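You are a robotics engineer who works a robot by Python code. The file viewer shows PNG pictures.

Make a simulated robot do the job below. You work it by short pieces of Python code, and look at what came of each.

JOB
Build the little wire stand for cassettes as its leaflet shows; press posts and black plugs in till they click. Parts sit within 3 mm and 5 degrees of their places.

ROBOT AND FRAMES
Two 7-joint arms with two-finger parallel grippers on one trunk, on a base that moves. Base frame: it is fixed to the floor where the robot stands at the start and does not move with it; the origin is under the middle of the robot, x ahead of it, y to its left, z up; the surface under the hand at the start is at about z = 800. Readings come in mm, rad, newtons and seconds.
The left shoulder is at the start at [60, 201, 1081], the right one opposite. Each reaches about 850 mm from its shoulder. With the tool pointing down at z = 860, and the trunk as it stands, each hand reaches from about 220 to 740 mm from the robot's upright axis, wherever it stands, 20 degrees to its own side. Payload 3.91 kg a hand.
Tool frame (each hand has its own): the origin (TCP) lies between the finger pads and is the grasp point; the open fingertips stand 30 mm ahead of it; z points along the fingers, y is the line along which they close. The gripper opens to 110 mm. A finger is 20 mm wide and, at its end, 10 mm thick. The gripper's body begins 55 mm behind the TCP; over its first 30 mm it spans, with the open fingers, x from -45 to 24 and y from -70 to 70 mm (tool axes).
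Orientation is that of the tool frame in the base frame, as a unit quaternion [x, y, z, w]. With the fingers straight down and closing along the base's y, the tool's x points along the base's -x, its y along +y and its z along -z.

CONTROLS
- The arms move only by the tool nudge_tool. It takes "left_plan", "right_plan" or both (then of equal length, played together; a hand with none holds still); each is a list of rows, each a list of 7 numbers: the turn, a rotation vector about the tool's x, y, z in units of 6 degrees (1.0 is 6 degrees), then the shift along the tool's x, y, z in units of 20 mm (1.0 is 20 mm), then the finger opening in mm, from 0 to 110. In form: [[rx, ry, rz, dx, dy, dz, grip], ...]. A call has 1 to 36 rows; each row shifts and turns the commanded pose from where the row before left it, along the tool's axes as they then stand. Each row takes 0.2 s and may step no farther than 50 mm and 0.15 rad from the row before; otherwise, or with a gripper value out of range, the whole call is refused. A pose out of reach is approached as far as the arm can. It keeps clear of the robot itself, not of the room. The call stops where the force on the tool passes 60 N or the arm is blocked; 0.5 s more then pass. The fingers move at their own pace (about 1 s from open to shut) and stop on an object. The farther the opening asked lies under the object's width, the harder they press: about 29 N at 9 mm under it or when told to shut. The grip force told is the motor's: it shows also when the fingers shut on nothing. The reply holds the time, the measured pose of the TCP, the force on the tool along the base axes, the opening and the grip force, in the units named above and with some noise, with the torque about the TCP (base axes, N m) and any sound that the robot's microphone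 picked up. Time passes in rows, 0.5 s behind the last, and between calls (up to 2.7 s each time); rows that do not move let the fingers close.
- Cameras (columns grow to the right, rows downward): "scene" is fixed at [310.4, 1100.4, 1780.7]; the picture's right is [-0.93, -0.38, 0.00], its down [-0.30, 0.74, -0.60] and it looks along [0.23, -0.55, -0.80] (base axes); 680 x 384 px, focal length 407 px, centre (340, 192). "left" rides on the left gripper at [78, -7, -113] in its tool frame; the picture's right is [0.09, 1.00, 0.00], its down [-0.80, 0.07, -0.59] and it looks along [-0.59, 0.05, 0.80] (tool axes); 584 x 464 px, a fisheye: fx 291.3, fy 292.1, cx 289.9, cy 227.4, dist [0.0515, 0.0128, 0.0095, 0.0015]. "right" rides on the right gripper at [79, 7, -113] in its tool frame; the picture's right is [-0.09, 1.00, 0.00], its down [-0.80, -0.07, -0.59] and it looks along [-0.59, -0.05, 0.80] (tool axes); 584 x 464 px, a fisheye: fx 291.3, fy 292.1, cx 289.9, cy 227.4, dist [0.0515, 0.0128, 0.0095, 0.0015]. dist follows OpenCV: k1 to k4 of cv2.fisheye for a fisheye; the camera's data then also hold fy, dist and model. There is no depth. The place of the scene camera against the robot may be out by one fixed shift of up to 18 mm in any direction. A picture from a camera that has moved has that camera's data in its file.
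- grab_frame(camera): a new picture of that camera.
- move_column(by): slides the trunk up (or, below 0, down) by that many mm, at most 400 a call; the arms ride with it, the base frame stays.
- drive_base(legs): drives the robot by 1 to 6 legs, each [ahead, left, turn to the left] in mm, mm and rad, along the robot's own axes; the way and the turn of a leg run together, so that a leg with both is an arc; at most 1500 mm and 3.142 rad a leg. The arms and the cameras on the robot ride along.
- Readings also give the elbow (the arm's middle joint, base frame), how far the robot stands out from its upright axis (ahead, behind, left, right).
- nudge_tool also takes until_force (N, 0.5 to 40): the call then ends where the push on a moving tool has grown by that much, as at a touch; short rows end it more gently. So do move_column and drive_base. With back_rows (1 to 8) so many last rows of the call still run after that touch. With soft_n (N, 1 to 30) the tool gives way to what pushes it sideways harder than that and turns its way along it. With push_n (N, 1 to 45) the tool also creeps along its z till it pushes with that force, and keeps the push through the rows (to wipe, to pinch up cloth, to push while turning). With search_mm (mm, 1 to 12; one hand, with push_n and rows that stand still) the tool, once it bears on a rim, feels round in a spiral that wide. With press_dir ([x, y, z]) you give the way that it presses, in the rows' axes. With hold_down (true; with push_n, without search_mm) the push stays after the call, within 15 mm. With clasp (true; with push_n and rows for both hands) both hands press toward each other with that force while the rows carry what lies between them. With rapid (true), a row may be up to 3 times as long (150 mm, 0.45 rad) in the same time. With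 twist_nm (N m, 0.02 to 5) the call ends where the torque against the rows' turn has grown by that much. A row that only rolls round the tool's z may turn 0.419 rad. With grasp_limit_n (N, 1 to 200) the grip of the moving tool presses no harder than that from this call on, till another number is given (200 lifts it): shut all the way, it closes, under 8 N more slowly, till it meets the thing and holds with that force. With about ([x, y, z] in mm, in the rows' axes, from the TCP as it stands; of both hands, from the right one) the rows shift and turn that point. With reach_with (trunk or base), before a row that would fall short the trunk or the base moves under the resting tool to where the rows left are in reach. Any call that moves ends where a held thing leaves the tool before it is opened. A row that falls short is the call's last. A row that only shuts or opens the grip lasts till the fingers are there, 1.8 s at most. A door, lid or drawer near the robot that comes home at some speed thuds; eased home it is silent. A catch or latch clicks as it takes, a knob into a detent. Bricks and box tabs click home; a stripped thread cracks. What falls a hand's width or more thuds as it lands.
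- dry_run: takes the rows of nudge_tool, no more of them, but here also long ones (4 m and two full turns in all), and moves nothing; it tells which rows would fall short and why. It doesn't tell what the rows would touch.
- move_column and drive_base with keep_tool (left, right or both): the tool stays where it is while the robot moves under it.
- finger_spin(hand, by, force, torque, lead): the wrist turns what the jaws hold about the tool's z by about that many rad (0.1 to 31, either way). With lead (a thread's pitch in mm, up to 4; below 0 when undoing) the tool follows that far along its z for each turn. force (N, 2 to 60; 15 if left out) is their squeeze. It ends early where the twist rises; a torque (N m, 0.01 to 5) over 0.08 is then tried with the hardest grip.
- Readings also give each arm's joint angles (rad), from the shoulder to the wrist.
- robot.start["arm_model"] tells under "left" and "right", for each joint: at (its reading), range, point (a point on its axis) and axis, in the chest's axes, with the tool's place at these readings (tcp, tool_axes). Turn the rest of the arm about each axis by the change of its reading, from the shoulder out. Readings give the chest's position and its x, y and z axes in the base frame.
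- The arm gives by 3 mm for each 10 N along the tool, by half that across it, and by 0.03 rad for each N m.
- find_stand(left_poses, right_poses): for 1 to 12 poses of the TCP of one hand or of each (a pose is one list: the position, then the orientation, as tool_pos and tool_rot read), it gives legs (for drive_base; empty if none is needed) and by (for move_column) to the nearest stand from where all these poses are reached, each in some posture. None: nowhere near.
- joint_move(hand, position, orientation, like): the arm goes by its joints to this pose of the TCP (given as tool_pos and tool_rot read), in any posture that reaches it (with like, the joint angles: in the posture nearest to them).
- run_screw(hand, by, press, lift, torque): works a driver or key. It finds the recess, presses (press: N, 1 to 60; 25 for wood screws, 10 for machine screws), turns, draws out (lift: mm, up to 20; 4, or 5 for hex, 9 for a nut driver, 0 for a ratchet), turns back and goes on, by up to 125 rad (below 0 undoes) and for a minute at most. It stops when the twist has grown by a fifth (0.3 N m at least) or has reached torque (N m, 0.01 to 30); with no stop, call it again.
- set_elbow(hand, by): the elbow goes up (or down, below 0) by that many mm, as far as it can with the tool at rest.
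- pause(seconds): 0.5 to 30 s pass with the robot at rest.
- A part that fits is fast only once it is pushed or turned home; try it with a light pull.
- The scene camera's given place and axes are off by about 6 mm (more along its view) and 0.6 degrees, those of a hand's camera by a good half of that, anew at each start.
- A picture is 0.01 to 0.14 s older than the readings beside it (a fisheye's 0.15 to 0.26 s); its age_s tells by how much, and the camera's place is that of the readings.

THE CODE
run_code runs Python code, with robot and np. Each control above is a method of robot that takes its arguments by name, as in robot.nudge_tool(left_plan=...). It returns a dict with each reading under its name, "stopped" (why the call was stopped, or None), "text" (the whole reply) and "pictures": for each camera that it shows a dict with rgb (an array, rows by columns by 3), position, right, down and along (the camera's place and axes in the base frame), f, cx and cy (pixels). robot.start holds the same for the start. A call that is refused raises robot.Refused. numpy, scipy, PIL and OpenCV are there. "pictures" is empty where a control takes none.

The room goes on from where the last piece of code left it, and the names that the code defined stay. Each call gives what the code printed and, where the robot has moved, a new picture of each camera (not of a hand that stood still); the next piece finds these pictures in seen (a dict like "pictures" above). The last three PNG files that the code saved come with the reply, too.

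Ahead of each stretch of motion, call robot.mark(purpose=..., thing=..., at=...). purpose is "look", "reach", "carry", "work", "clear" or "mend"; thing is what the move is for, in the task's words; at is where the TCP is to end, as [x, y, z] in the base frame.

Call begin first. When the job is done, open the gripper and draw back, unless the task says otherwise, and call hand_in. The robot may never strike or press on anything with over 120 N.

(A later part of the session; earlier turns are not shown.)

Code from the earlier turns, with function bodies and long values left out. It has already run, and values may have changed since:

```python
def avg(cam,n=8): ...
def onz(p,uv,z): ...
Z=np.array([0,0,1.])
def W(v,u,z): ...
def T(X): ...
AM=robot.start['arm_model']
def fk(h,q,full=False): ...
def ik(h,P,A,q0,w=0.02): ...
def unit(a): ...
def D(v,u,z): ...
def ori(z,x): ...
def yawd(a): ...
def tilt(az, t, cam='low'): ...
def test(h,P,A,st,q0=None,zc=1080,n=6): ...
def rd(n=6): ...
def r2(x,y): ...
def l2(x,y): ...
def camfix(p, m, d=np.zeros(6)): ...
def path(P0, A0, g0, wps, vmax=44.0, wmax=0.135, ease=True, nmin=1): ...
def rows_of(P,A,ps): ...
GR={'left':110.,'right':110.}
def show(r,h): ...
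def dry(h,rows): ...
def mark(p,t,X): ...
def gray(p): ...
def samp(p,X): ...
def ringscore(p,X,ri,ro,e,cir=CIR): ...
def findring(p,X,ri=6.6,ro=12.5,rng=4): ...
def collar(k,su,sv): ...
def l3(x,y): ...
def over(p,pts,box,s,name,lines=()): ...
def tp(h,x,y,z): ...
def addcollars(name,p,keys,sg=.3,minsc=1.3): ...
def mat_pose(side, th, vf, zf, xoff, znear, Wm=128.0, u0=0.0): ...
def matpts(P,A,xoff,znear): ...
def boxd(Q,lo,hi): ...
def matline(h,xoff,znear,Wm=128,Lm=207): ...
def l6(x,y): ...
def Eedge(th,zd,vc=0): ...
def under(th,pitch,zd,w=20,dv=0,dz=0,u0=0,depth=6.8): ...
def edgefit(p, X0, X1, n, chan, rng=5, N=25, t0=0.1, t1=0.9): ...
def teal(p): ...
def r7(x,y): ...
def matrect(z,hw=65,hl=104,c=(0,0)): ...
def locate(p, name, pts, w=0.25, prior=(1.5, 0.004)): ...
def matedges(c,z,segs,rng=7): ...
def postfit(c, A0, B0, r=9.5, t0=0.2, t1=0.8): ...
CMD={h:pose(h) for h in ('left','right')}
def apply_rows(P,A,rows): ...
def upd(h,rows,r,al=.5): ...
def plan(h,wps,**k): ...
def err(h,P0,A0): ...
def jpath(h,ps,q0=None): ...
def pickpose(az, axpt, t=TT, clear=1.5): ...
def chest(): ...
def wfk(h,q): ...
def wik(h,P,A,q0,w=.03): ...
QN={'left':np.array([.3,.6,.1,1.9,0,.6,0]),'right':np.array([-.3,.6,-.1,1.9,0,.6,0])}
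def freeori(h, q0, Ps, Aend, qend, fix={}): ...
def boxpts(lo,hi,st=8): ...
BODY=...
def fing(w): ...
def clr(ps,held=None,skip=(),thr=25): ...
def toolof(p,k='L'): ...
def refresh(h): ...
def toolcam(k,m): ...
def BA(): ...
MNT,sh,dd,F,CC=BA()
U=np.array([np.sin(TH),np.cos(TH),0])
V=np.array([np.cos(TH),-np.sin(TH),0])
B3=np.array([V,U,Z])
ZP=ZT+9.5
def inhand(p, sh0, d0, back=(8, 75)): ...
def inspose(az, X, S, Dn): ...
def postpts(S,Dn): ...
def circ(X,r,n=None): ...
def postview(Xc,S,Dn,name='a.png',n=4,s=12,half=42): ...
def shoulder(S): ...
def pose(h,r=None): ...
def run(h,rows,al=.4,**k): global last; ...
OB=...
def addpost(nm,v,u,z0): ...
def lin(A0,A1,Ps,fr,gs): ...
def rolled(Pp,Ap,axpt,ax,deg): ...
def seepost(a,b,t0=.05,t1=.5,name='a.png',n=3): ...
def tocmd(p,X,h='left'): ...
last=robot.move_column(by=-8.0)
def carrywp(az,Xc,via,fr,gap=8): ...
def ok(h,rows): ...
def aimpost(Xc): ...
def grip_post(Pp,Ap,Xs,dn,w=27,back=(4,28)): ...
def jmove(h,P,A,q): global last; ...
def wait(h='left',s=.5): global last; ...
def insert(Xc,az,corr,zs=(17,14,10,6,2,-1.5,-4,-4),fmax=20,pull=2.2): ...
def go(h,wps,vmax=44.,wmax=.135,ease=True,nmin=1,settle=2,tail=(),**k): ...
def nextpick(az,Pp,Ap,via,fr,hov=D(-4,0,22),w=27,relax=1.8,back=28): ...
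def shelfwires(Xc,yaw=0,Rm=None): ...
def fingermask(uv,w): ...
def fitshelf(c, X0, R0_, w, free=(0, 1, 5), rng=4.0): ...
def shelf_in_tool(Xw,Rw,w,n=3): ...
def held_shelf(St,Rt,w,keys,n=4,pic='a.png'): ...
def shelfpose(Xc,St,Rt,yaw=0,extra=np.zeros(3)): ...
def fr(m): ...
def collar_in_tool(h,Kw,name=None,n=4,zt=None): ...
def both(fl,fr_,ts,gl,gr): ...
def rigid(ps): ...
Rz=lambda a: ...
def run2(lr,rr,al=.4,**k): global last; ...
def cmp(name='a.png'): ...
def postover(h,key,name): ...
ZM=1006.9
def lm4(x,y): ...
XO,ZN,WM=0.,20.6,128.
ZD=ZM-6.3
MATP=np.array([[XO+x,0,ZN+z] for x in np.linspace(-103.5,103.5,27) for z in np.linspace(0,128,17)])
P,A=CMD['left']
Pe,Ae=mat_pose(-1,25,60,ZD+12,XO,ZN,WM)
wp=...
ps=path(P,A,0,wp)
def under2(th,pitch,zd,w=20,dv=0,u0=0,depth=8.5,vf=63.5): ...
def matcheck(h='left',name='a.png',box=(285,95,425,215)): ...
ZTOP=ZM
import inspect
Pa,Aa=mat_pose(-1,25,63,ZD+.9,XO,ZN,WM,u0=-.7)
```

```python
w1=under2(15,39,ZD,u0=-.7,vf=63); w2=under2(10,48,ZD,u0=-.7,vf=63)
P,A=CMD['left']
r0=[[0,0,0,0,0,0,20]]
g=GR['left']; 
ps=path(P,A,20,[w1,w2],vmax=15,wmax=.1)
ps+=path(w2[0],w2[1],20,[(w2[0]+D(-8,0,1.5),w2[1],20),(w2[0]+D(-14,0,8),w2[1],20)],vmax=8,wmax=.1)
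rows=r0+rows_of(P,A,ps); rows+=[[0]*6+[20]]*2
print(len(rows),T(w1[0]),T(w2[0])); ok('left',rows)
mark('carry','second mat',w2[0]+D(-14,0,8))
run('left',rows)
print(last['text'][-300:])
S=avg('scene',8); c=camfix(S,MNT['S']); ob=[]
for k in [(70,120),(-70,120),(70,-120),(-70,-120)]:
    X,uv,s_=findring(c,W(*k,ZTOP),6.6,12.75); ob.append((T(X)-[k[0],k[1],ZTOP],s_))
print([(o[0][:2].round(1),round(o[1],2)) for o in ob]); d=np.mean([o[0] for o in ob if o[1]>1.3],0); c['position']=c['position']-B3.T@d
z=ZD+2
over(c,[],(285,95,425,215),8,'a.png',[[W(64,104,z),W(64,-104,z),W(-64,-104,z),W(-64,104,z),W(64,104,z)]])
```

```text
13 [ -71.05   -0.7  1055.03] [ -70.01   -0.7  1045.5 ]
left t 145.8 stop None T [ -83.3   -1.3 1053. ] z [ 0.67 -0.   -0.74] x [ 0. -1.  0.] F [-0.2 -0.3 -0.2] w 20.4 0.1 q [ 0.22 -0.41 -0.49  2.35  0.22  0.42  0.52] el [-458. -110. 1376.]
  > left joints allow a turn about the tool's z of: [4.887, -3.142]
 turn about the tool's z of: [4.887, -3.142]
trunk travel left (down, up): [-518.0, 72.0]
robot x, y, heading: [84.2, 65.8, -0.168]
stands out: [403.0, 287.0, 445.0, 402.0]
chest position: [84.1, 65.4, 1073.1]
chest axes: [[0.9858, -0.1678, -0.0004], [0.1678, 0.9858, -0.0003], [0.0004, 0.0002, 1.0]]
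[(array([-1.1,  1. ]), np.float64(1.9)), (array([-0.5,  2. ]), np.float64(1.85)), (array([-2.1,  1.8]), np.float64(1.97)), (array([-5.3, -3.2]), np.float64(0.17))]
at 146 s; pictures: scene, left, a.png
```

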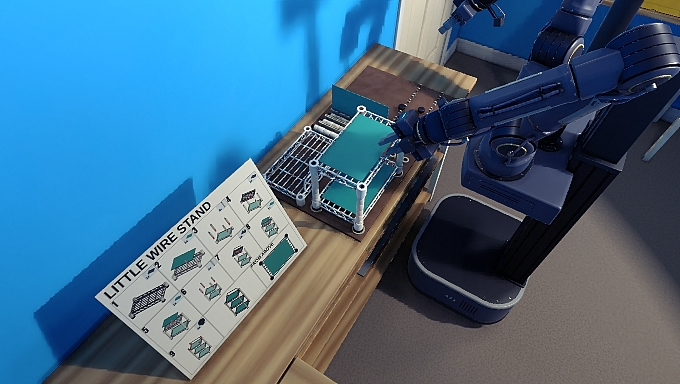

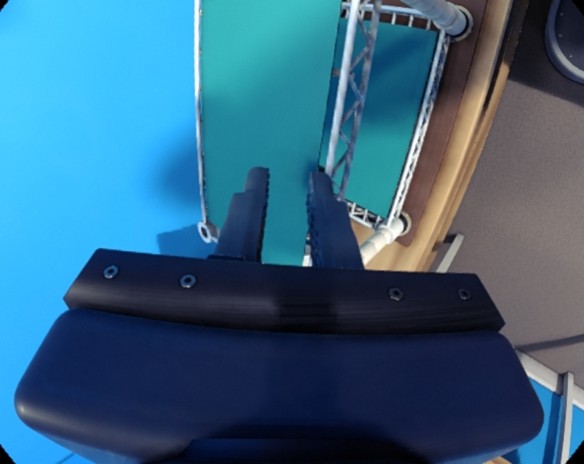

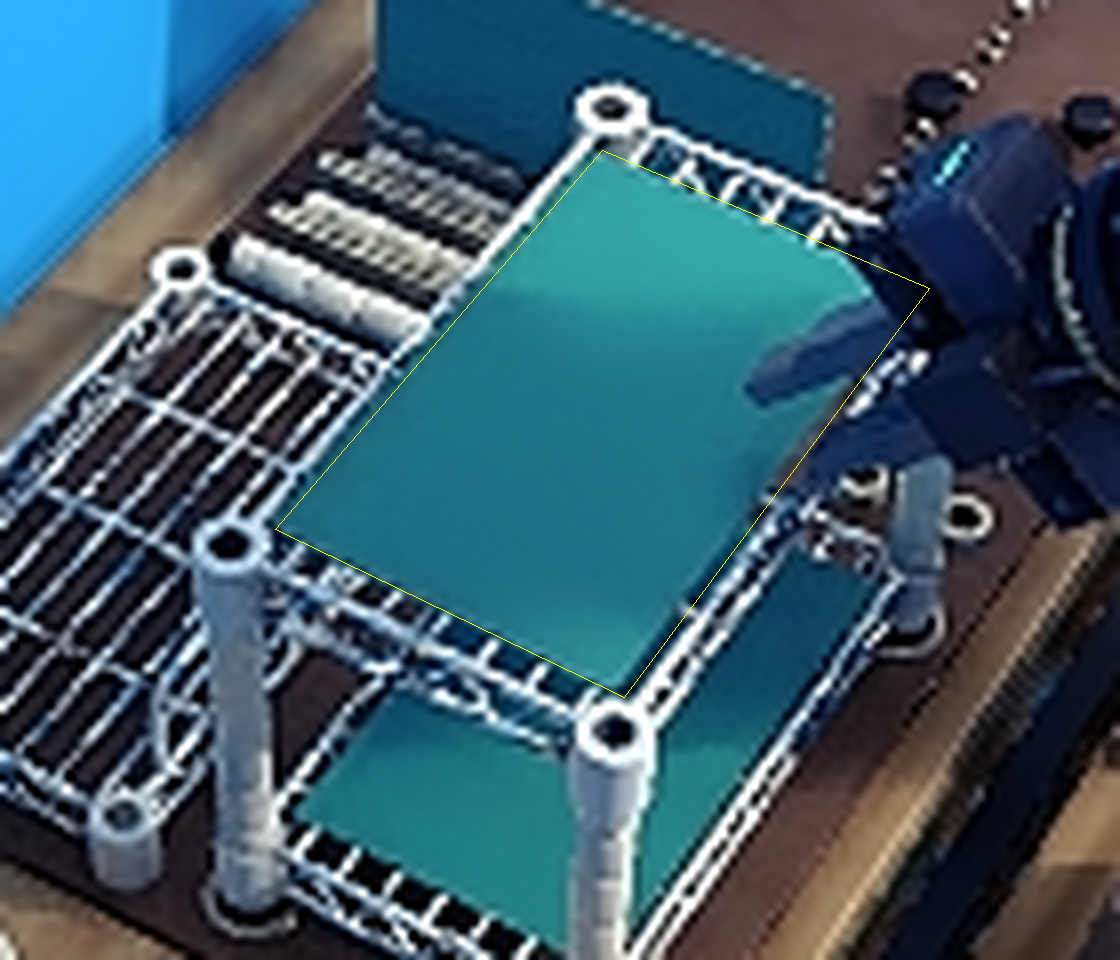

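```python
segs={'far':((64,-90),(64,90),(1,0)),'near':((-64,20),(-64,95),(-1,0)),'left':((-55,104),(55,104),(0,1)),'right':((-20,-104),(55,-104),(0,-1))}
matedges(c,ZD+2,segs)
L=avg('left',6); cl=camfix(L,MNT['L'])
ob=[]
for k in [(70,120),(-70,120),(70,-120),(-70,-120)]:
    try:
        X,uv,s_=findring(cl,W(*k,ZTOP),6.6,12.75); print(k,(T(X)-[k[0],k[1],ZTOP]).round(1),uv,s_)
    except Exception as e: print(k,e)
z=ZD+2
over(cl,[],(170,0,400,280),4,'a.png',[[W(a,b,z) for a,b in zip(np.r_[np.full(20,64),np.linspace(64,-64,20),np.full(20,-64),np.linspace(-64,64,20)],np.r_[np.linspace(104,-104,20),np.full(20,-104),np.linspace(-104,104,20),np.full(20,104)])],[W(-70,b,ZM-1.5) for b in np.linspace(-110,110,20)],[W(70,b,ZM-1.5) for b in np.linspace(-110,110,20)]])
matedges(cl,ZD+2,{'far':((64,-60),(64,60),(1,0)),'near':((-64,-30),(-64,30),(-1,0))},rng=9)
print(T(tp('left',0,10,30)),T(tp('left',0,20,30)),T(tp('left',0,-10,30)))
```

```text
far 68.7 first/last 68.8 68.1
near 67.4 first/last 65.5 67.8
left 104.9 first/last 105.0 104.9
right 103.4 first/last 103.7 103.0
(70, 120) [ 0.6 -1.   0. ] [203.82 232.17] 1.4066217213346395
(-70, 120) [-4.2 -3.5  0. ] [305.25 310.28] 0.040166643501141464
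(70, -120) [  8.1 -25.3   0. ] [190.73 -51.8 ] 0.2651903563668025
(-70, -120) [-6.7  8.6  0. ] [368.88 -27.42] 0.2906696527621539
far 69.8 first/last 69.8 68.9
near 56.9 first/last 66.1 55.6
[ -70.49   -1.38 1024.11] [ -77.9    -1.4  1017.39] [ -55.68   -1.32 1037.55]
at 146 s; pictures: a.png
```

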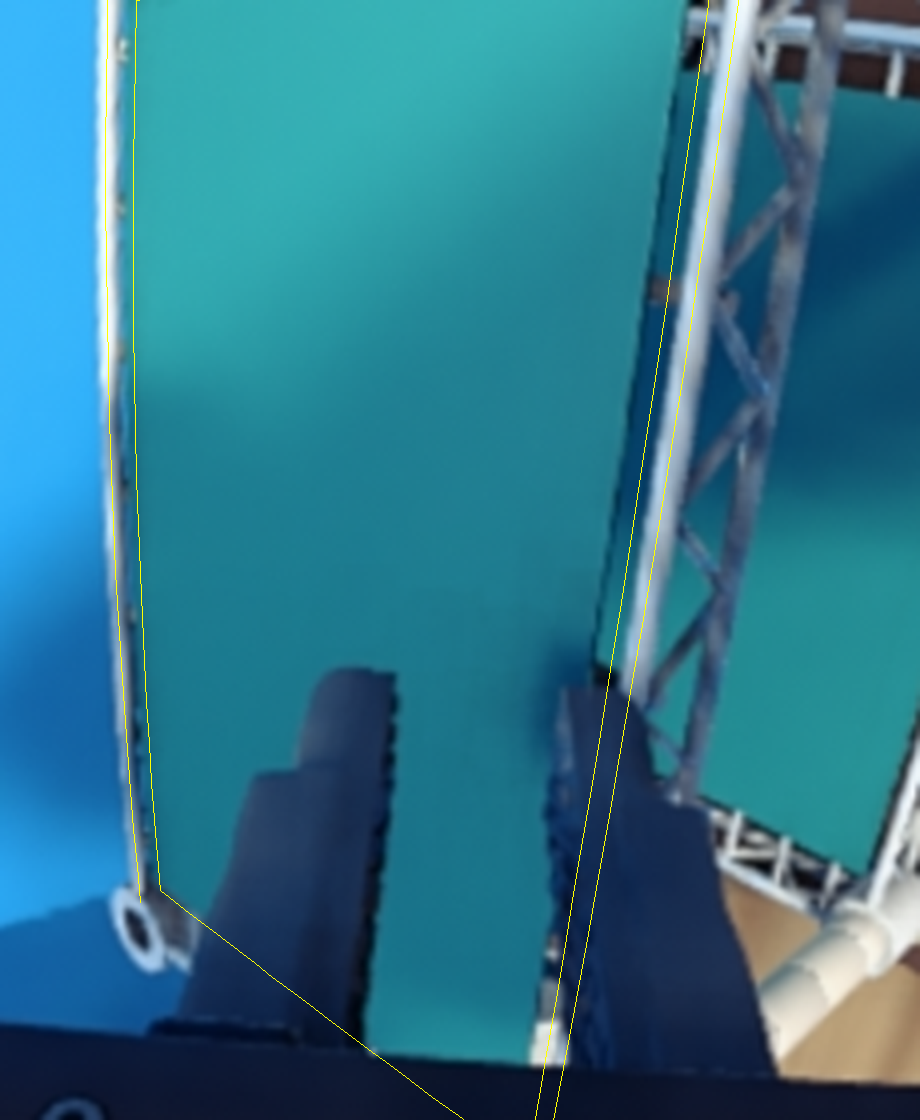

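```python
for px in [(686,20),(646,290),(594,650)]:
    print('mat',T(onz(cl,(170+px[0]/4-.5,px[1]/4-.5),ZD+2)).round(1))
for px in [(736,20),(692,300),(640,650)]:
    print('rim',T(onz(cl,(170+px[0]/4-.5,px[1]/4-.5),ZM-2.5)).round(1))
for px in [(108,50),(110,400),(130,800)]:
    print('far rim',T(onz(cl,(170+px[0]/4-.5,px[1]/4-.5),ZM-2.5)).round(1))
for px in [(126,50),(124,400),(143,800)]:
    print('far mat',T(onz(cl,(170+px[0]/4-.5,px[1]/4-.5),ZD+2)).round(1))
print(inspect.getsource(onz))
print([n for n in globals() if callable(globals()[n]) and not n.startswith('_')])
```

```text
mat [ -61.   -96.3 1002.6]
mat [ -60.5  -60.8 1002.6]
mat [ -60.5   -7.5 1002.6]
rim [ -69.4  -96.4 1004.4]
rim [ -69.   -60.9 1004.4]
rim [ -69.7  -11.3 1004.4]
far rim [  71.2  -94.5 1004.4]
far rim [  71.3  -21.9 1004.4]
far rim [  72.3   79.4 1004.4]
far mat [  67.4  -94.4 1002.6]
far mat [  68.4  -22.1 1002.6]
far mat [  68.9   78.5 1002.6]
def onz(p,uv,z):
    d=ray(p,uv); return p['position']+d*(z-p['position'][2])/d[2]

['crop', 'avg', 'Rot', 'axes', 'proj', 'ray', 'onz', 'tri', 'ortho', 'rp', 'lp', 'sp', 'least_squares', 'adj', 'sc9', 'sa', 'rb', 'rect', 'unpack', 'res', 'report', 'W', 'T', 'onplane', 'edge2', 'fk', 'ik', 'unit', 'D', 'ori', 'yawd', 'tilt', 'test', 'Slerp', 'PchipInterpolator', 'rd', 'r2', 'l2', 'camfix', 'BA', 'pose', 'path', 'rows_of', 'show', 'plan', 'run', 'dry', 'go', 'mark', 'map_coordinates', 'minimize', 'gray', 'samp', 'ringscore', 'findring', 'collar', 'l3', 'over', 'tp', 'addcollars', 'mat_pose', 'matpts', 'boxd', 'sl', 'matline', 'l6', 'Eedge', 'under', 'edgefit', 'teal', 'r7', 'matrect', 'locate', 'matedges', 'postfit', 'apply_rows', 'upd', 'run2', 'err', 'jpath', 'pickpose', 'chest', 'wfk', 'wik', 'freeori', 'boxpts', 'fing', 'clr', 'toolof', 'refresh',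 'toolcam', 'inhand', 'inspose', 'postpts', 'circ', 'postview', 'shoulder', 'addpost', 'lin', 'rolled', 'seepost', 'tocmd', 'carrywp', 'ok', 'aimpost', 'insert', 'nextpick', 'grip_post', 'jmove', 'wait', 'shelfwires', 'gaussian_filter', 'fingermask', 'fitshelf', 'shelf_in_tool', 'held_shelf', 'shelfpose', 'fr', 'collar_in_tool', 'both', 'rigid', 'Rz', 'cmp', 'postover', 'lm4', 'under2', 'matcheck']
at 146 s; pictures: none, as the robot has not moved
```

```python
P,A=CMD['left']; off=A@np.array([0,20,30.])
P1=W(-48,0,ZD+2+5)-off
mark('mend','second mat',P1+D(-4.3,0,-5))
rows=plan('left',[(P+D(14,0,-1),A,20),(P1,A,20)],vmax=14,wmax=.1); ok('left',rows); run('left',rows)
P,A=CMD['left']
rows=rows_of(P,A,[(P+D(0,0,-2.*i),A,20) for i in range(1,6)])
r=run('left',rows,until_force=2.,al=1.)
print(r['text'][:400]); print(T(tp('left',0,20,30)))
```

```text
left t 147.0 stop None T [ -52.1   -0.1 1044.1] z [ 0.67 -0.   -0.74] x [ 0. -1.  0.] F [0.1 0.3 0.4] w 20.4 0.1 q [ 0.12 -0.29 -0.54  2.31  0.29  0.33  0.49] el [-427.  -90. 1382.]
  > left joints allow a turn about the tool's z of: [4.887, -2.967]
left t 148.4 stop stopped in row 4 (left hand): the force on the tool changed by as much as was asked; the commanded pose now lies on the row's line, as far along as the tool got T [ -52.3   -0.2 1037.7] z [ 0.67 -0.   -0.74] x [ 0. -1.  0.] F [ 0.1 -1.   1.1] w 20.4 0.1 q [ 0.09 -0.28 -0.58  2.32  0.32  0.31  0.46] el [-423.  -86. 1381.]
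  > left joints allow a turn about the tool's z of: [4.887, -3.142]
  > stopped in row 4 (left hand): the force on the tool changed by as much as was asked; the commanded pose now lies on the row's line, as far along as the tool got
time_s: 148.4
left_tool_pos: [479.6, 394.1, 1037.6]
left_tool_rot: [-0.603, 0.712, -0.276, 0.232]
left_wrist_force: [-0.1, -1.0, 1.1]
left_wrist_torque: [0.0, 0.02, 0.04]
left_width: 20.4
left_finger_force: 0.1
left_joint angles: [0.089, -0.283, -0.579, 2.318, 0.318, 0.312, 0.461]
left_elbow: [99.7, 370.4, 1381.4]
right_tool_pos: [434.1, -125.0, 1090.0]
right_tool_rot: [0.08, 0.951, -0.025, 0.299]
[ -47.     -0.24 1001.99]
at 148 s; pictures: scene, left
```

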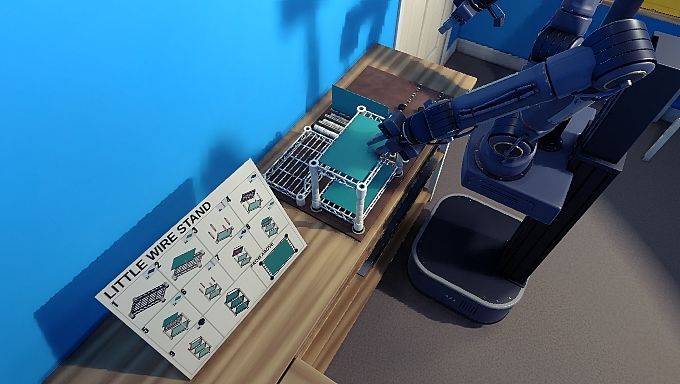

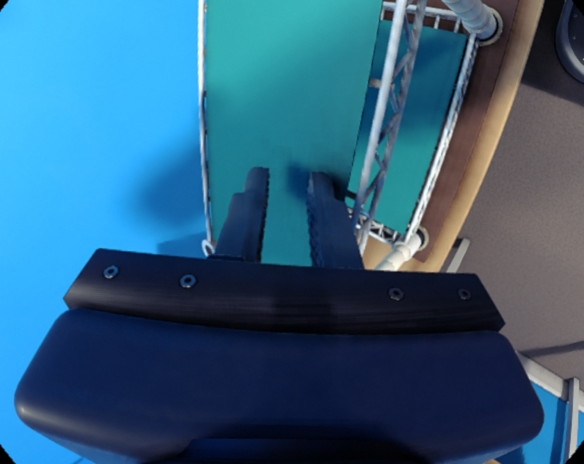

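```python
P,A=CMD['left']
rows=rows_of(P,A,[(P+D(0,0,-.8),A,20),(P+D(-1.5,0,-.8),A,20),(P+D(-3,0,-.8),A,20),(P+D(-4.3,0,-.8),A,20)])+[[0]*6+[20]]*2
r=run('left',rows); print(last['left_mean force'])
def scn(z=ZM,n=8):
    S=avg('scene',n); c=camfix(S,MNT['S']); ob=[]
    for k in [(70,120),(-70,120),(70,-120),(-70,-120)]:
        X,uv,s_=findring(c,W(*k,z),6.6,12.75); ob.append((T(X)-[k[0],k[1],z],s_))
    print([(o[0][:2].round(1),round(o[1],2)) for o in ob]); d=np.mean([o[0] for o in ob if o[1]>1.3],0); c['position']=c['position']-B3.T@d
    return c
c=scn(); matedges(c,ZD+2,segs)
L=avg('left',6); cl=camfix(L,MNT['L'])
rectl=lambda z:[W(a,b,z) for a,b in zip(np.r_[np.full(20,64),np.linspace(64,-64,20),np.full(20,-64),np.linspace(-64,64,20)],np.r_[np.linspace(104,-104,20),np.full(20,-104),np.linspace(-104,104,20),np.full(20,104)])]
over(cl,[],(180,0,420,280),4,'a.png',[rectl(ZD+2),[W(-70,b,ZM-2.5) for b in np.linspace(-110,110,20)],[W(70,b,ZM-2.5) for b in np.linspace(-110,110,20)]])
over(c,[],(285,95,425,215),8,'b.png',[rectl(ZD+2)])
```

```text
left t 149.6 stop None T [ -57.     0.7 1037.5] z [ 0.67 -0.   -0.74] x [ 0. -1.  0.] F [0.6 0.6 1.5] w 20.4 0.0 q [ 0.09 -0.3  -0.58  2.33  0.31  0.32  0.46] el [-425.  -86. 1380.]
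  > left joints allow a turn about the tool's z of: [4.887, -3.142]
[0.15, 0.18, 1.06]
[(array([-1.1,  1.1]), np.float64(1.9)), (array([-0.5,  2. ]), np.float64(1.86)), (array([-2.1,  1.8]), np.float64(1.97)), (array([-4.7, -5.5]), np.float64(0.31))]
far 64.0 first/last 63.8 64.1
near 67.2 first/last 64.3 67.2
left 105.3 first/last 105.3 105.2
right 102.5 first/last 102.5 103.1
at 150 s; pictures: scene, left, a.png, b.png
```

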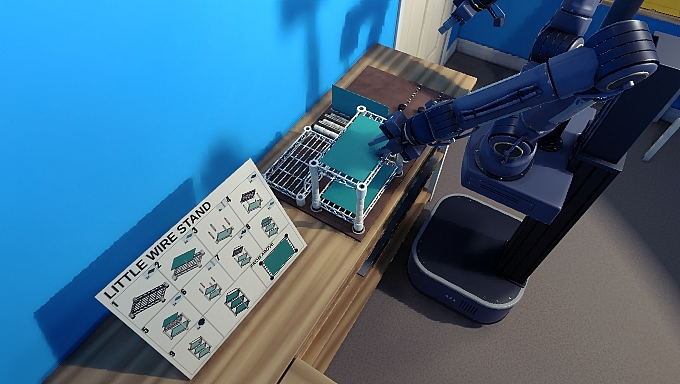

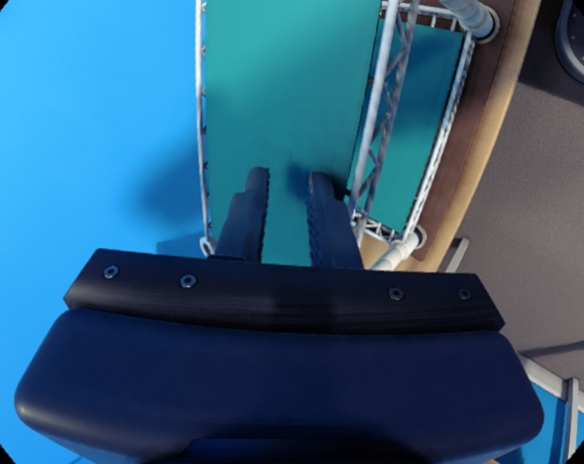

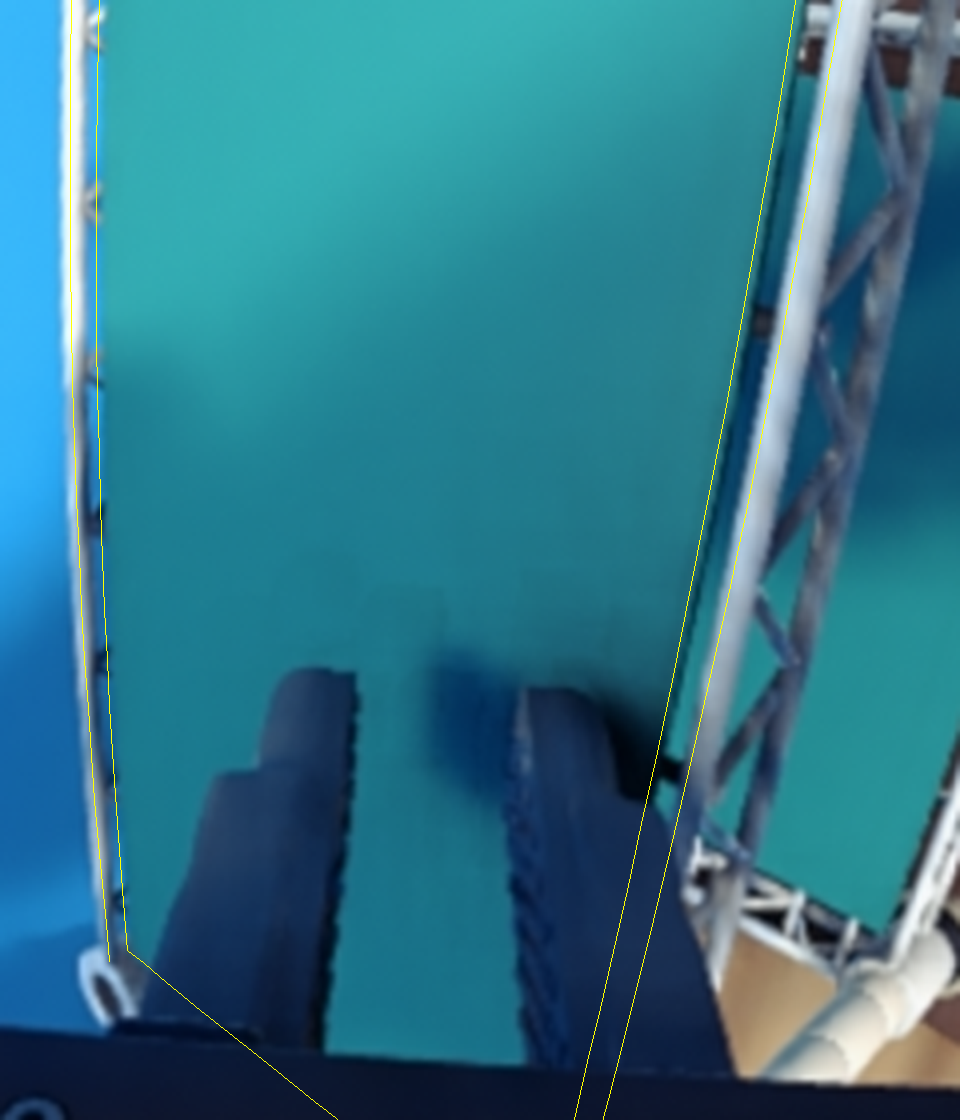

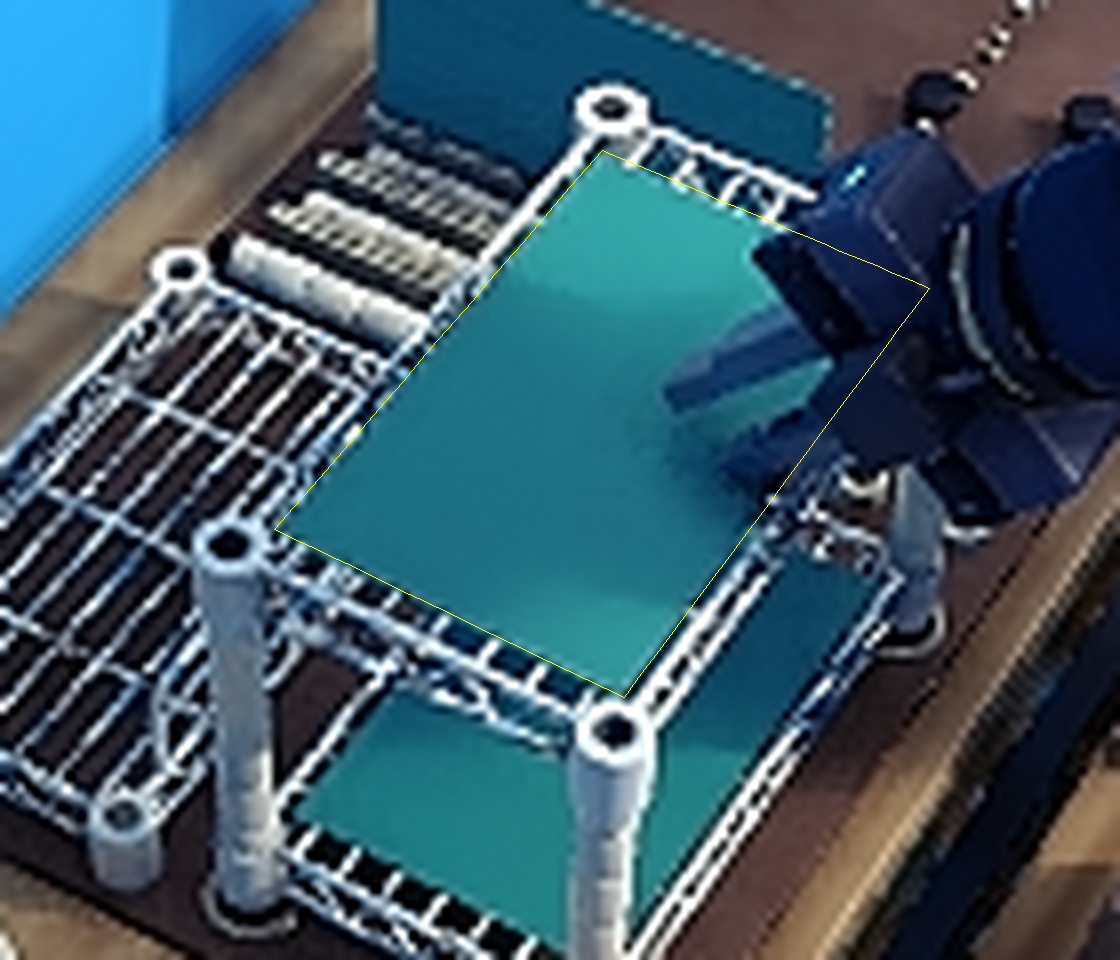

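```python
R=avg('right',6); cr=camfix(R,MNT['R'])
from PIL import Image
Image.fromarray(np.clip(R['rgb'],0,255).astype('uint8')).resize((1168,928),Image.LANCZOS).save('a.png')
over(c,[],(300,55,480,175),6,'b.png',[])
print(T(cr['position']))
print(OB.keys())
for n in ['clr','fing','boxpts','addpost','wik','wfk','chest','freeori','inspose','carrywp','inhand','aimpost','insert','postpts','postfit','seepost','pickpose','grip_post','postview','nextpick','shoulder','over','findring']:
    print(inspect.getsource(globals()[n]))
```

```text
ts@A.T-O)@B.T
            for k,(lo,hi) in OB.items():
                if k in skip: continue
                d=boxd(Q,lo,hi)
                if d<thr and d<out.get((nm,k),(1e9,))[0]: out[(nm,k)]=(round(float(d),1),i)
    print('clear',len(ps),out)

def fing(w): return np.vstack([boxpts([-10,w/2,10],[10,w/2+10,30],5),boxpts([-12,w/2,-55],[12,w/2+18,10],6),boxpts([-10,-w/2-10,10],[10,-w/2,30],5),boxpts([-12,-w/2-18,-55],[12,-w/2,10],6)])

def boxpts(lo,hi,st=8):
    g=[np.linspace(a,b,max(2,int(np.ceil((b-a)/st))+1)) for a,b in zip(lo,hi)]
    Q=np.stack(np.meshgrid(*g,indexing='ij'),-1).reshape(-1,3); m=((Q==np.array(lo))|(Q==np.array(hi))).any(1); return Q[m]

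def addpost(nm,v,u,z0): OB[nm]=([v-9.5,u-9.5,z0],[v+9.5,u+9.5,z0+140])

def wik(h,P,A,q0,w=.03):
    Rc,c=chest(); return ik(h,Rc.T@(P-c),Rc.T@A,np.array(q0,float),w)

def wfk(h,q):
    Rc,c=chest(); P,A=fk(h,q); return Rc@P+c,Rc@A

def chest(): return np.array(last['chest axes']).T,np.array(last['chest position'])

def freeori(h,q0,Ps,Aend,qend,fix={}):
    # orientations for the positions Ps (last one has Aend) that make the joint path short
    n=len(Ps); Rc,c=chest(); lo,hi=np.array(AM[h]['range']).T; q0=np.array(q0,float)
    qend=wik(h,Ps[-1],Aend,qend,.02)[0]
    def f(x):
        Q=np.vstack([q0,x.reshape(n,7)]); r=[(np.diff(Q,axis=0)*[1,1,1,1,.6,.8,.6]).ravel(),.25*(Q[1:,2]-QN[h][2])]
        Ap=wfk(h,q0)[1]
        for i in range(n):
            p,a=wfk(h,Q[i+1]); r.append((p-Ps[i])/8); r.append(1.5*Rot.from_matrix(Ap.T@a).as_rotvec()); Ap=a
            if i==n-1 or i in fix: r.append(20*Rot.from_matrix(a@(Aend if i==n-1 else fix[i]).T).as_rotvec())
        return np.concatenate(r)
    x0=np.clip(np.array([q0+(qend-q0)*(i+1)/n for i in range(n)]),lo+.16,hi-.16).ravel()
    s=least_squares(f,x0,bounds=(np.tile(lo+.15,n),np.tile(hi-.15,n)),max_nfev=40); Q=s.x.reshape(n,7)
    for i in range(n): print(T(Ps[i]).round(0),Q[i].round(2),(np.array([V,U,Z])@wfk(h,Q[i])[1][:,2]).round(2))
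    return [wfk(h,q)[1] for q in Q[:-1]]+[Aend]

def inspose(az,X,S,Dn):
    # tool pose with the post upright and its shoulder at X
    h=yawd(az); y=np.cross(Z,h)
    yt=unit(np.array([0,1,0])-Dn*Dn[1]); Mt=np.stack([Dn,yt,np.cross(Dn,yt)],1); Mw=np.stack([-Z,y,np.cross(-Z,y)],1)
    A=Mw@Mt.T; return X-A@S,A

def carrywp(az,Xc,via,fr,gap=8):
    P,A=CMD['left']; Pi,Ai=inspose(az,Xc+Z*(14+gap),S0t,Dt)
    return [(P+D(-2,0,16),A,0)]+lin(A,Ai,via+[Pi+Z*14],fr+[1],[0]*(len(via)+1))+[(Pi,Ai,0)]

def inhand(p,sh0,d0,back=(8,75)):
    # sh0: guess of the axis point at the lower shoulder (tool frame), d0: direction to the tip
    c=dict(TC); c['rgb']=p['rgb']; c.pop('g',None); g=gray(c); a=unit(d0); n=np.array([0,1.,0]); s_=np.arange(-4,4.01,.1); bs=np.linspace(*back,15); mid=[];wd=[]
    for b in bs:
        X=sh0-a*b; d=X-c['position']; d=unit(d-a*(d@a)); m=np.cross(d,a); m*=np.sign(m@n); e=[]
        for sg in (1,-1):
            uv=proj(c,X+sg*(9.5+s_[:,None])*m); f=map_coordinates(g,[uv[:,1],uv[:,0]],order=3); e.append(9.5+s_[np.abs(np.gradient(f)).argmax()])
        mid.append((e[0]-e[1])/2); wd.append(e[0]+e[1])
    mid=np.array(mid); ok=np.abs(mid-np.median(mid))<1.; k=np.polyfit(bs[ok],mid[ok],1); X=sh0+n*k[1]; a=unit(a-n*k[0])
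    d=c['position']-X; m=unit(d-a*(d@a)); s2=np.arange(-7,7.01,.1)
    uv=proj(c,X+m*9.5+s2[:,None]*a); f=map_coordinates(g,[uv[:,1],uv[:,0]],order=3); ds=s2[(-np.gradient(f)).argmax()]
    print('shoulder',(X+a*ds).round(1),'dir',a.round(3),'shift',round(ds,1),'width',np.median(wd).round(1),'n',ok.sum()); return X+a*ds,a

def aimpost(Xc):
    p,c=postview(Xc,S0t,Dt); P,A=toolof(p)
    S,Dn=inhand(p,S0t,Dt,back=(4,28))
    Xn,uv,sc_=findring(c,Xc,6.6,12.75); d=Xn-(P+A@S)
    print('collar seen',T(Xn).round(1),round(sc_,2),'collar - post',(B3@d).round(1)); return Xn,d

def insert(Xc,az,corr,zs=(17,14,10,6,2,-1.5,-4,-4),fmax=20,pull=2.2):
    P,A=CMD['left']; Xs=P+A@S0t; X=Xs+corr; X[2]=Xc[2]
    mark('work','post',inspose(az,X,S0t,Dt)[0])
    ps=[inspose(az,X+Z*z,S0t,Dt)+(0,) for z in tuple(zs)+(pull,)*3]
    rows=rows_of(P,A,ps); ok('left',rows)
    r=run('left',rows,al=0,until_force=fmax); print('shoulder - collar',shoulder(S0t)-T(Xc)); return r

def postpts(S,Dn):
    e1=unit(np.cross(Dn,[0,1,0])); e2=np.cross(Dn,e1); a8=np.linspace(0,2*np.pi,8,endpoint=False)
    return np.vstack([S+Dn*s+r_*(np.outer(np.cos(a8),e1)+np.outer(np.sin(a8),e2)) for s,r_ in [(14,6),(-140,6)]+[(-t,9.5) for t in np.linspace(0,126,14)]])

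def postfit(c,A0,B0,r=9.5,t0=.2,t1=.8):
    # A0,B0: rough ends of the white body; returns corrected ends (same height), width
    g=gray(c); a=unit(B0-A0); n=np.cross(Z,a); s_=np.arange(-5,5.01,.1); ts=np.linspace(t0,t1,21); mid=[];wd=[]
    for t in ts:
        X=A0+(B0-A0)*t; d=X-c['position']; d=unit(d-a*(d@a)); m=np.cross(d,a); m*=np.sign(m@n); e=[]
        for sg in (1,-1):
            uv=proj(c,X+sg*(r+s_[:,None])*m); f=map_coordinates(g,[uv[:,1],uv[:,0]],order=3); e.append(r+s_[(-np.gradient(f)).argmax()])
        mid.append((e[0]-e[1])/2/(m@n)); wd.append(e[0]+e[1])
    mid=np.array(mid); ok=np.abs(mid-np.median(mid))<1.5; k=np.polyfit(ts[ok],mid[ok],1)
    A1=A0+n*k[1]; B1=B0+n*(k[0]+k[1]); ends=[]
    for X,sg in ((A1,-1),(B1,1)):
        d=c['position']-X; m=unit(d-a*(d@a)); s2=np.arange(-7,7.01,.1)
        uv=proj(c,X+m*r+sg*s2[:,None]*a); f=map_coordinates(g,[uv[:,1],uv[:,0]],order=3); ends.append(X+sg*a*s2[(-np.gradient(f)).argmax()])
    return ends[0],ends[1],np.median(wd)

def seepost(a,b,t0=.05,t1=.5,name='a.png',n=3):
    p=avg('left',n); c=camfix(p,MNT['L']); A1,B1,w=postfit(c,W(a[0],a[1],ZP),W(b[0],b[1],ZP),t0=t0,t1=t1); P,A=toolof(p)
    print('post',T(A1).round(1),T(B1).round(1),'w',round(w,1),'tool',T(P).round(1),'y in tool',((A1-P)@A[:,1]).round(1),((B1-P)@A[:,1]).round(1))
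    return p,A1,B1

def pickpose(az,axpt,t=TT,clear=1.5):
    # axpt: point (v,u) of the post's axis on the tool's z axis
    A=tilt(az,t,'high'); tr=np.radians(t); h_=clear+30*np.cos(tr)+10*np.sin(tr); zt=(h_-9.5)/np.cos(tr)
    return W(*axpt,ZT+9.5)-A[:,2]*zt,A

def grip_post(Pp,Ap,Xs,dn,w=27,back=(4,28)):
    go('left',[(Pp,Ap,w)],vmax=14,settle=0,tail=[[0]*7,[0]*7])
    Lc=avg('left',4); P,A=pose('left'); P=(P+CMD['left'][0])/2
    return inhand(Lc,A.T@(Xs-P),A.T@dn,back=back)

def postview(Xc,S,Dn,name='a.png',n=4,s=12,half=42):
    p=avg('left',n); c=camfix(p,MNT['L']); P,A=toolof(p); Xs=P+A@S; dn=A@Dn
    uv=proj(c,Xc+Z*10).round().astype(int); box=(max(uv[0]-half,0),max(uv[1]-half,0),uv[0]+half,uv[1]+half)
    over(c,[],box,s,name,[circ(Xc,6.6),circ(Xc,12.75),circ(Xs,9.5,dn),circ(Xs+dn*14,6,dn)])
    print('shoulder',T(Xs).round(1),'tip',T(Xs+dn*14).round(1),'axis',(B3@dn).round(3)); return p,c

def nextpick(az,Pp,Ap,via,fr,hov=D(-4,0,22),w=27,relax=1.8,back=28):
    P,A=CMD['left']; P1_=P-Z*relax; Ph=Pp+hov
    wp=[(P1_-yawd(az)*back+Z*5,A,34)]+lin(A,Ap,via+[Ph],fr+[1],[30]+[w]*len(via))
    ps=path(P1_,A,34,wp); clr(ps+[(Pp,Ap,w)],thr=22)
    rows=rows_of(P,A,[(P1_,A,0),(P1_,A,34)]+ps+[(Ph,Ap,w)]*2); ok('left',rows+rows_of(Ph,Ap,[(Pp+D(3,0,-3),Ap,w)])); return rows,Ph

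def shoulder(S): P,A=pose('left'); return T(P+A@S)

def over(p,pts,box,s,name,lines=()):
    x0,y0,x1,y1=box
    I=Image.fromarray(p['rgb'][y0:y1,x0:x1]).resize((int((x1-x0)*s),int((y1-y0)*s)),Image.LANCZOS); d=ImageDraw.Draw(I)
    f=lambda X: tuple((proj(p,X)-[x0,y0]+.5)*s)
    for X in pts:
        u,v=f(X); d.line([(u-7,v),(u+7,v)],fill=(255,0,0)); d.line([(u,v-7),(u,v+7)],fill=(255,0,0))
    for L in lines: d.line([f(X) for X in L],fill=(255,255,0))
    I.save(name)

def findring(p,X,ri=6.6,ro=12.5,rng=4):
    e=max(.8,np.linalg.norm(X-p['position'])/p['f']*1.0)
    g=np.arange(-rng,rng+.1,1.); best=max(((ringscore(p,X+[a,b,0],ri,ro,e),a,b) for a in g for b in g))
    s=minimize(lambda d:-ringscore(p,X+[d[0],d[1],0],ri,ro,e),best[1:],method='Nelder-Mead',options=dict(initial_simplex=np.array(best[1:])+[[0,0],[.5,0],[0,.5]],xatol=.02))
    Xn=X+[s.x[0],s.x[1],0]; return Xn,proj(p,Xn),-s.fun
at 150 s; pictures: a.png, b.png
```

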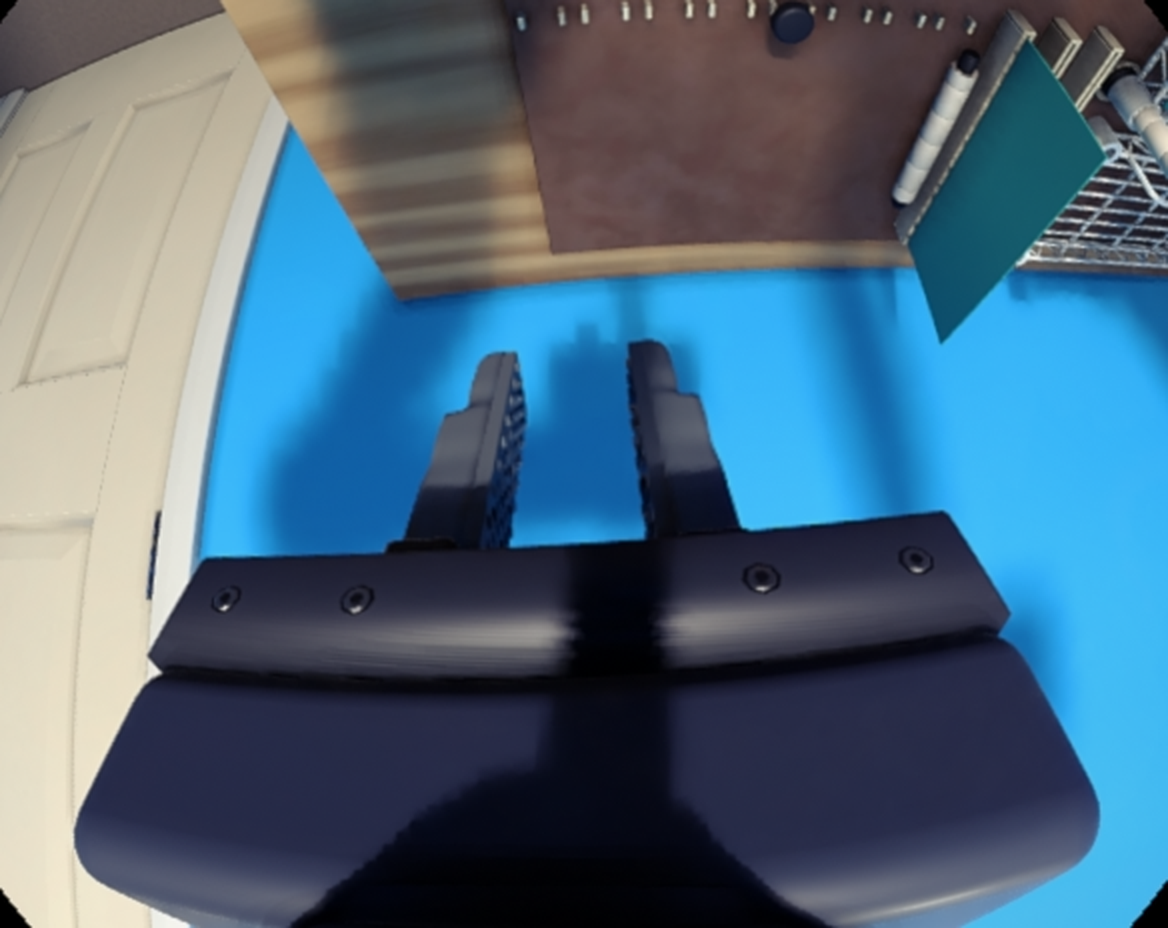

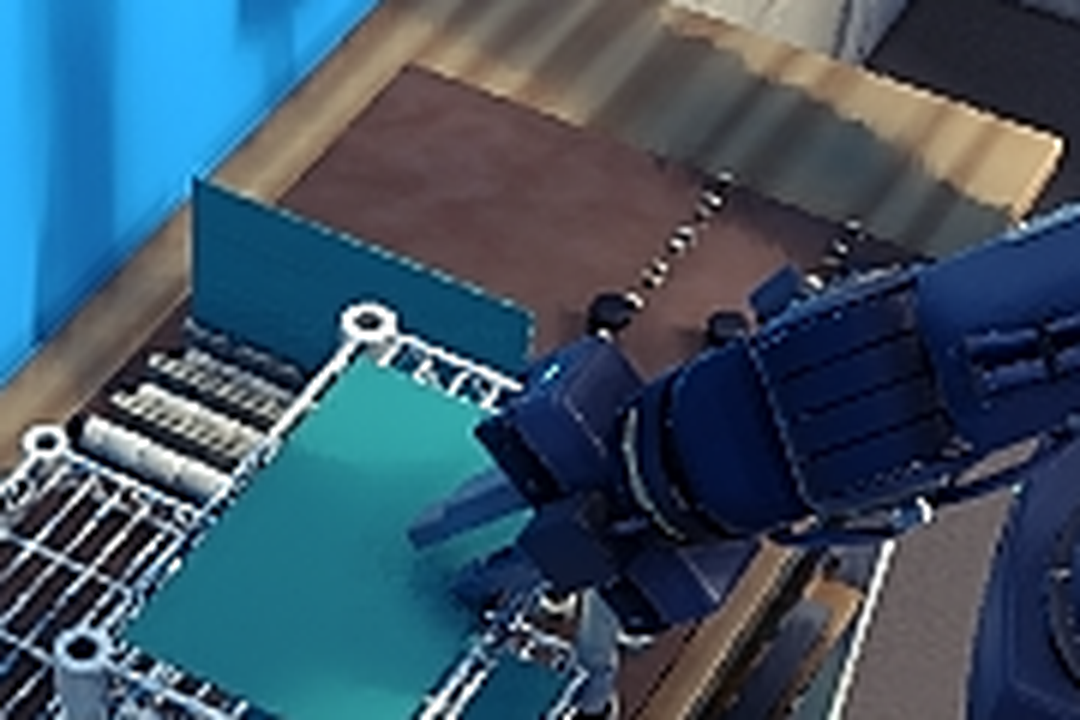

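```python
for k,v in OB.items(): print(k,v)
for k,v in globals().items():
    if isinstance(v,dict) and any(isinstance(x,np.ndarray) and x.ndim==2 and x.shape[1]==3 and len(x)>50 for x in v.values()) and k not in('seen',): print(k,{a:(b.min(0).round(),b.max(0).round()) for a,b in v.items() if isinstance(b,np.ndarray) and b.ndim==2})
print(AM['left']['range'],QN)
for px in [(1112,157),(942,342)]: print(T(onz(cr,(px[0]/2-.25,px[1]/2-.25),937.4)).round(1))
for px in [(1030,40),(908,243)]: print(T(onz(cr,(px[0]/2-.25,px[1]/2-.25),834)).round(1))
over(cr,[],(430,0,584,190),6,'a.png',[[W(v_,-235,937.4) for v_ in np.linspace(36,244,12)],[W(36,-235,937.4),W(36,-238,834)],[W(244,-235,937.4),W(244,-238,834)],circ(W(77,-256,ZP),9.5,V),circ(W(203,-256,ZP),9.5,V)])
```

```text
M1 ([36, -239, 800], [245, -233, 938])
slots ([31, -242, 800], [248, -159, 834])
base ([-83, -133, 800], [83, 133, 850.5])
rail ([115, -92, 800], [121, 112, 886])
top ([105, -123, 800], [271, 143, 838])
tray ([-113, -710, 700], [330, 800, 809.2])
wall ([320, -2000, 0], [400, 2000, 3000])
leaf ([20, 235, 800], [320, 660, 1090])
FL ([60.5, 110.5, np.float64(850.2137788352965)], [79.5, 129.5, 977])
plug1 ([np.float64(-74.07290607930139), np.float64(-509.3269371550947), 800], [np.float64(-48.0729060793014), np.float64(-483.3269371550947), 826])
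plug2 ([np.float64(-80.69899773094404), np.float64(-422.0114871630467), 800], [np.float64(-54.69899773094404), np.float64(-396.0114871630467), 826])
plug3 ([np.float64(-28.0048718120648), np.float64(-422.72897550234285), 800], [np.float64(-2.004871812064799), np.float64(-396.72897550234285), 826])
plug4 ([np.float64(35.82301908050491), np.float64(-400.09603192269003), 800], [np.float64(61.82301908050491), np.float64(-374.09603192269003), 826])
NL ([-79.5, 110.5, np.float64(850.2137788352965)], [-60.5, 129.5, 977])
FR ([60.5, -129.5, np.float64(850.2137788352965)], [79.5, -110.5, 977])
NR ([-79.5, -129.5, np.float64(850.2137788352965)], [-60.5, -110.5, 977])
shelf2 ([-83, -133, 977], [83, 133, 1006.9])
[[-2.25147, 2.25147], [-1.46608, 2.05949], [-2.56563, 2.56563], [0.03491, 2.6529], [-2.86234, 2.86234], [-2.00713, 2.00713], [-3.00197, 3.00197]] {'left': array([0.3, 0.6, 0.1, 1.9, 0. , 0.6, 0. ]), 'right': array([-0.3,  0.6, -0.1,  1.9,  0. ,  0.6,  0. ])}
[  35.8 -237.1  937.4]
[ 239.3 -241.2  937.4]
[  38.6 -234.4  834. ]
[ 246.7 -235.1  834. ]
at 150 s; pictures: a.png
```

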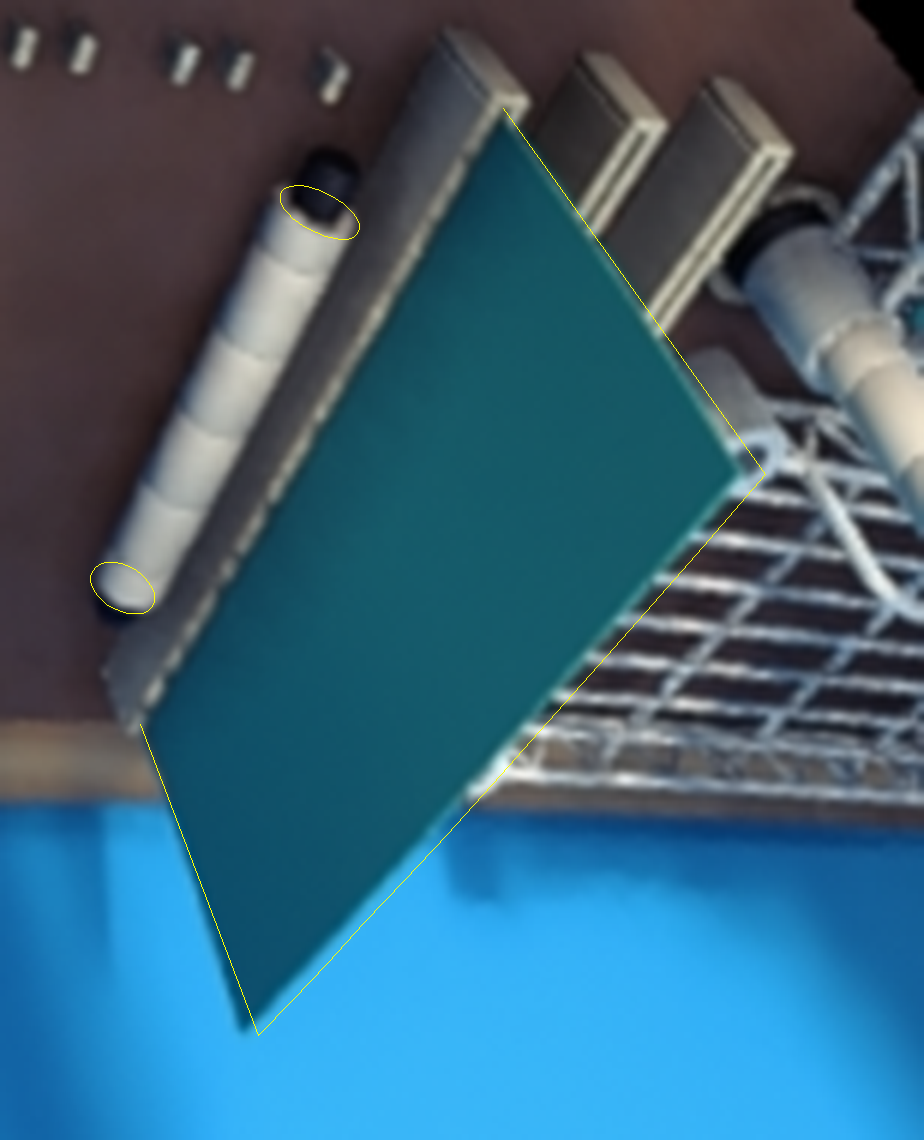

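```python
print(BODY.shape); 
for z0,z1 in [(-86,-54),(-110,-86),(-140,-110),(-200,-140),(-400,-200)]:
    m=(BODY[:,2]>=z0)&(BODY[:,2]<z1)
    if m.any(): print(z0,z1,BODY[m].min(0).round(),BODY[m].max(0).round())
print(AM['right'].keys())
ZD3=1163-6.3
def matpose3(t,th,vf,zf,gp,u0=0.):
    # mat gripped at the middle of its near edge, tool yawed t deg to the left in the mat's plane; gp: the edge's middle in tool coordinates
    a=np.radians(th); f=V*np.cos(a)-Z*np.sin(a); t=np.radians(t)
    A=ori(f*np.cos(t)+U*np.sin(t),-U*np.cos(t)+f*np.sin(t))
    return W(vf,u0,zf)-f*128-A@np.array(gp,float),A
qr=np.array(last['right_joint angles'])
for sh in [0,190,300]:
  for t in [0,20,35]:
    P,A=matpose3(t,25,62,ZD3+1,[0,0,20])
    best=None
    for q0 in [QN['right'],qr,np.array([0.3,.3,.5,2,0.5,.5,1]),np.array([0.3,.3,.5,2,-0.5,-.5,-1])]:
        o=wik('right',P-U*sh-Z*60,A,q0,.02)
        print(sh,t,np.round(o[0],2),np.round(o[1:],2) if not isinstance(o[1],np.ndarray) else o[1:]); break
```

```text
(1954, 3)
-86 -54 [-48. -70. -85.] [ 45.  70. -55.]
-110 -86 [ -48.  -70. -110.] [102.  70. -92.]
-140 -110 [ -48.  -70. -140.] [ 102.   70. -114.]
-200 -140 [ -48.  -48. -195.] [  48.   48. -147.]
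-400 -200 [ -48.  -48. -255.] [  48.   48. -207.]
dict_keys(['at', 'range', 'point', 'axis', 'slides', 'tcp', 'tool_axes'])
0 0 [-1.59  1.38 -0.49  0.6  -0.7   1.34 -0.11] [0.07 0.02]
0 20 [-1.65  1.11 -0.45  1.14 -0.9   0.8   0.11] [0.01 0.01]
0 35 [-1.81  1.11 -0.81  1.39 -0.63  0.26  0.03] [0.02 0.02]
190 0 [-1.55  0.75 -0.2   1.64 -1.18  1.18  0.34] [0.01 0.01]
190 20 [-1.28  0.55  0.08  1.91 -1.57  0.94  0.55] [0.03 0.02]
190 35 [-0.92  0.47  0.38  2.07 -1.94  0.79  0.72] [0.05 0.03]
300 0 [-1.28  0.45  0.1   2.02 -1.37  1.26  0.46] [0.01 0.01]
300 20 [-0.97  0.25  0.32  2.24 -1.65  0.93  0.56] [0.04 0.02]
300 35 [-0.67  0.13  0.45  2.35 -2.02  0.6   0.75] [0.07 0.05]
at 150 s; pictures: none, as the robot has not moved
```

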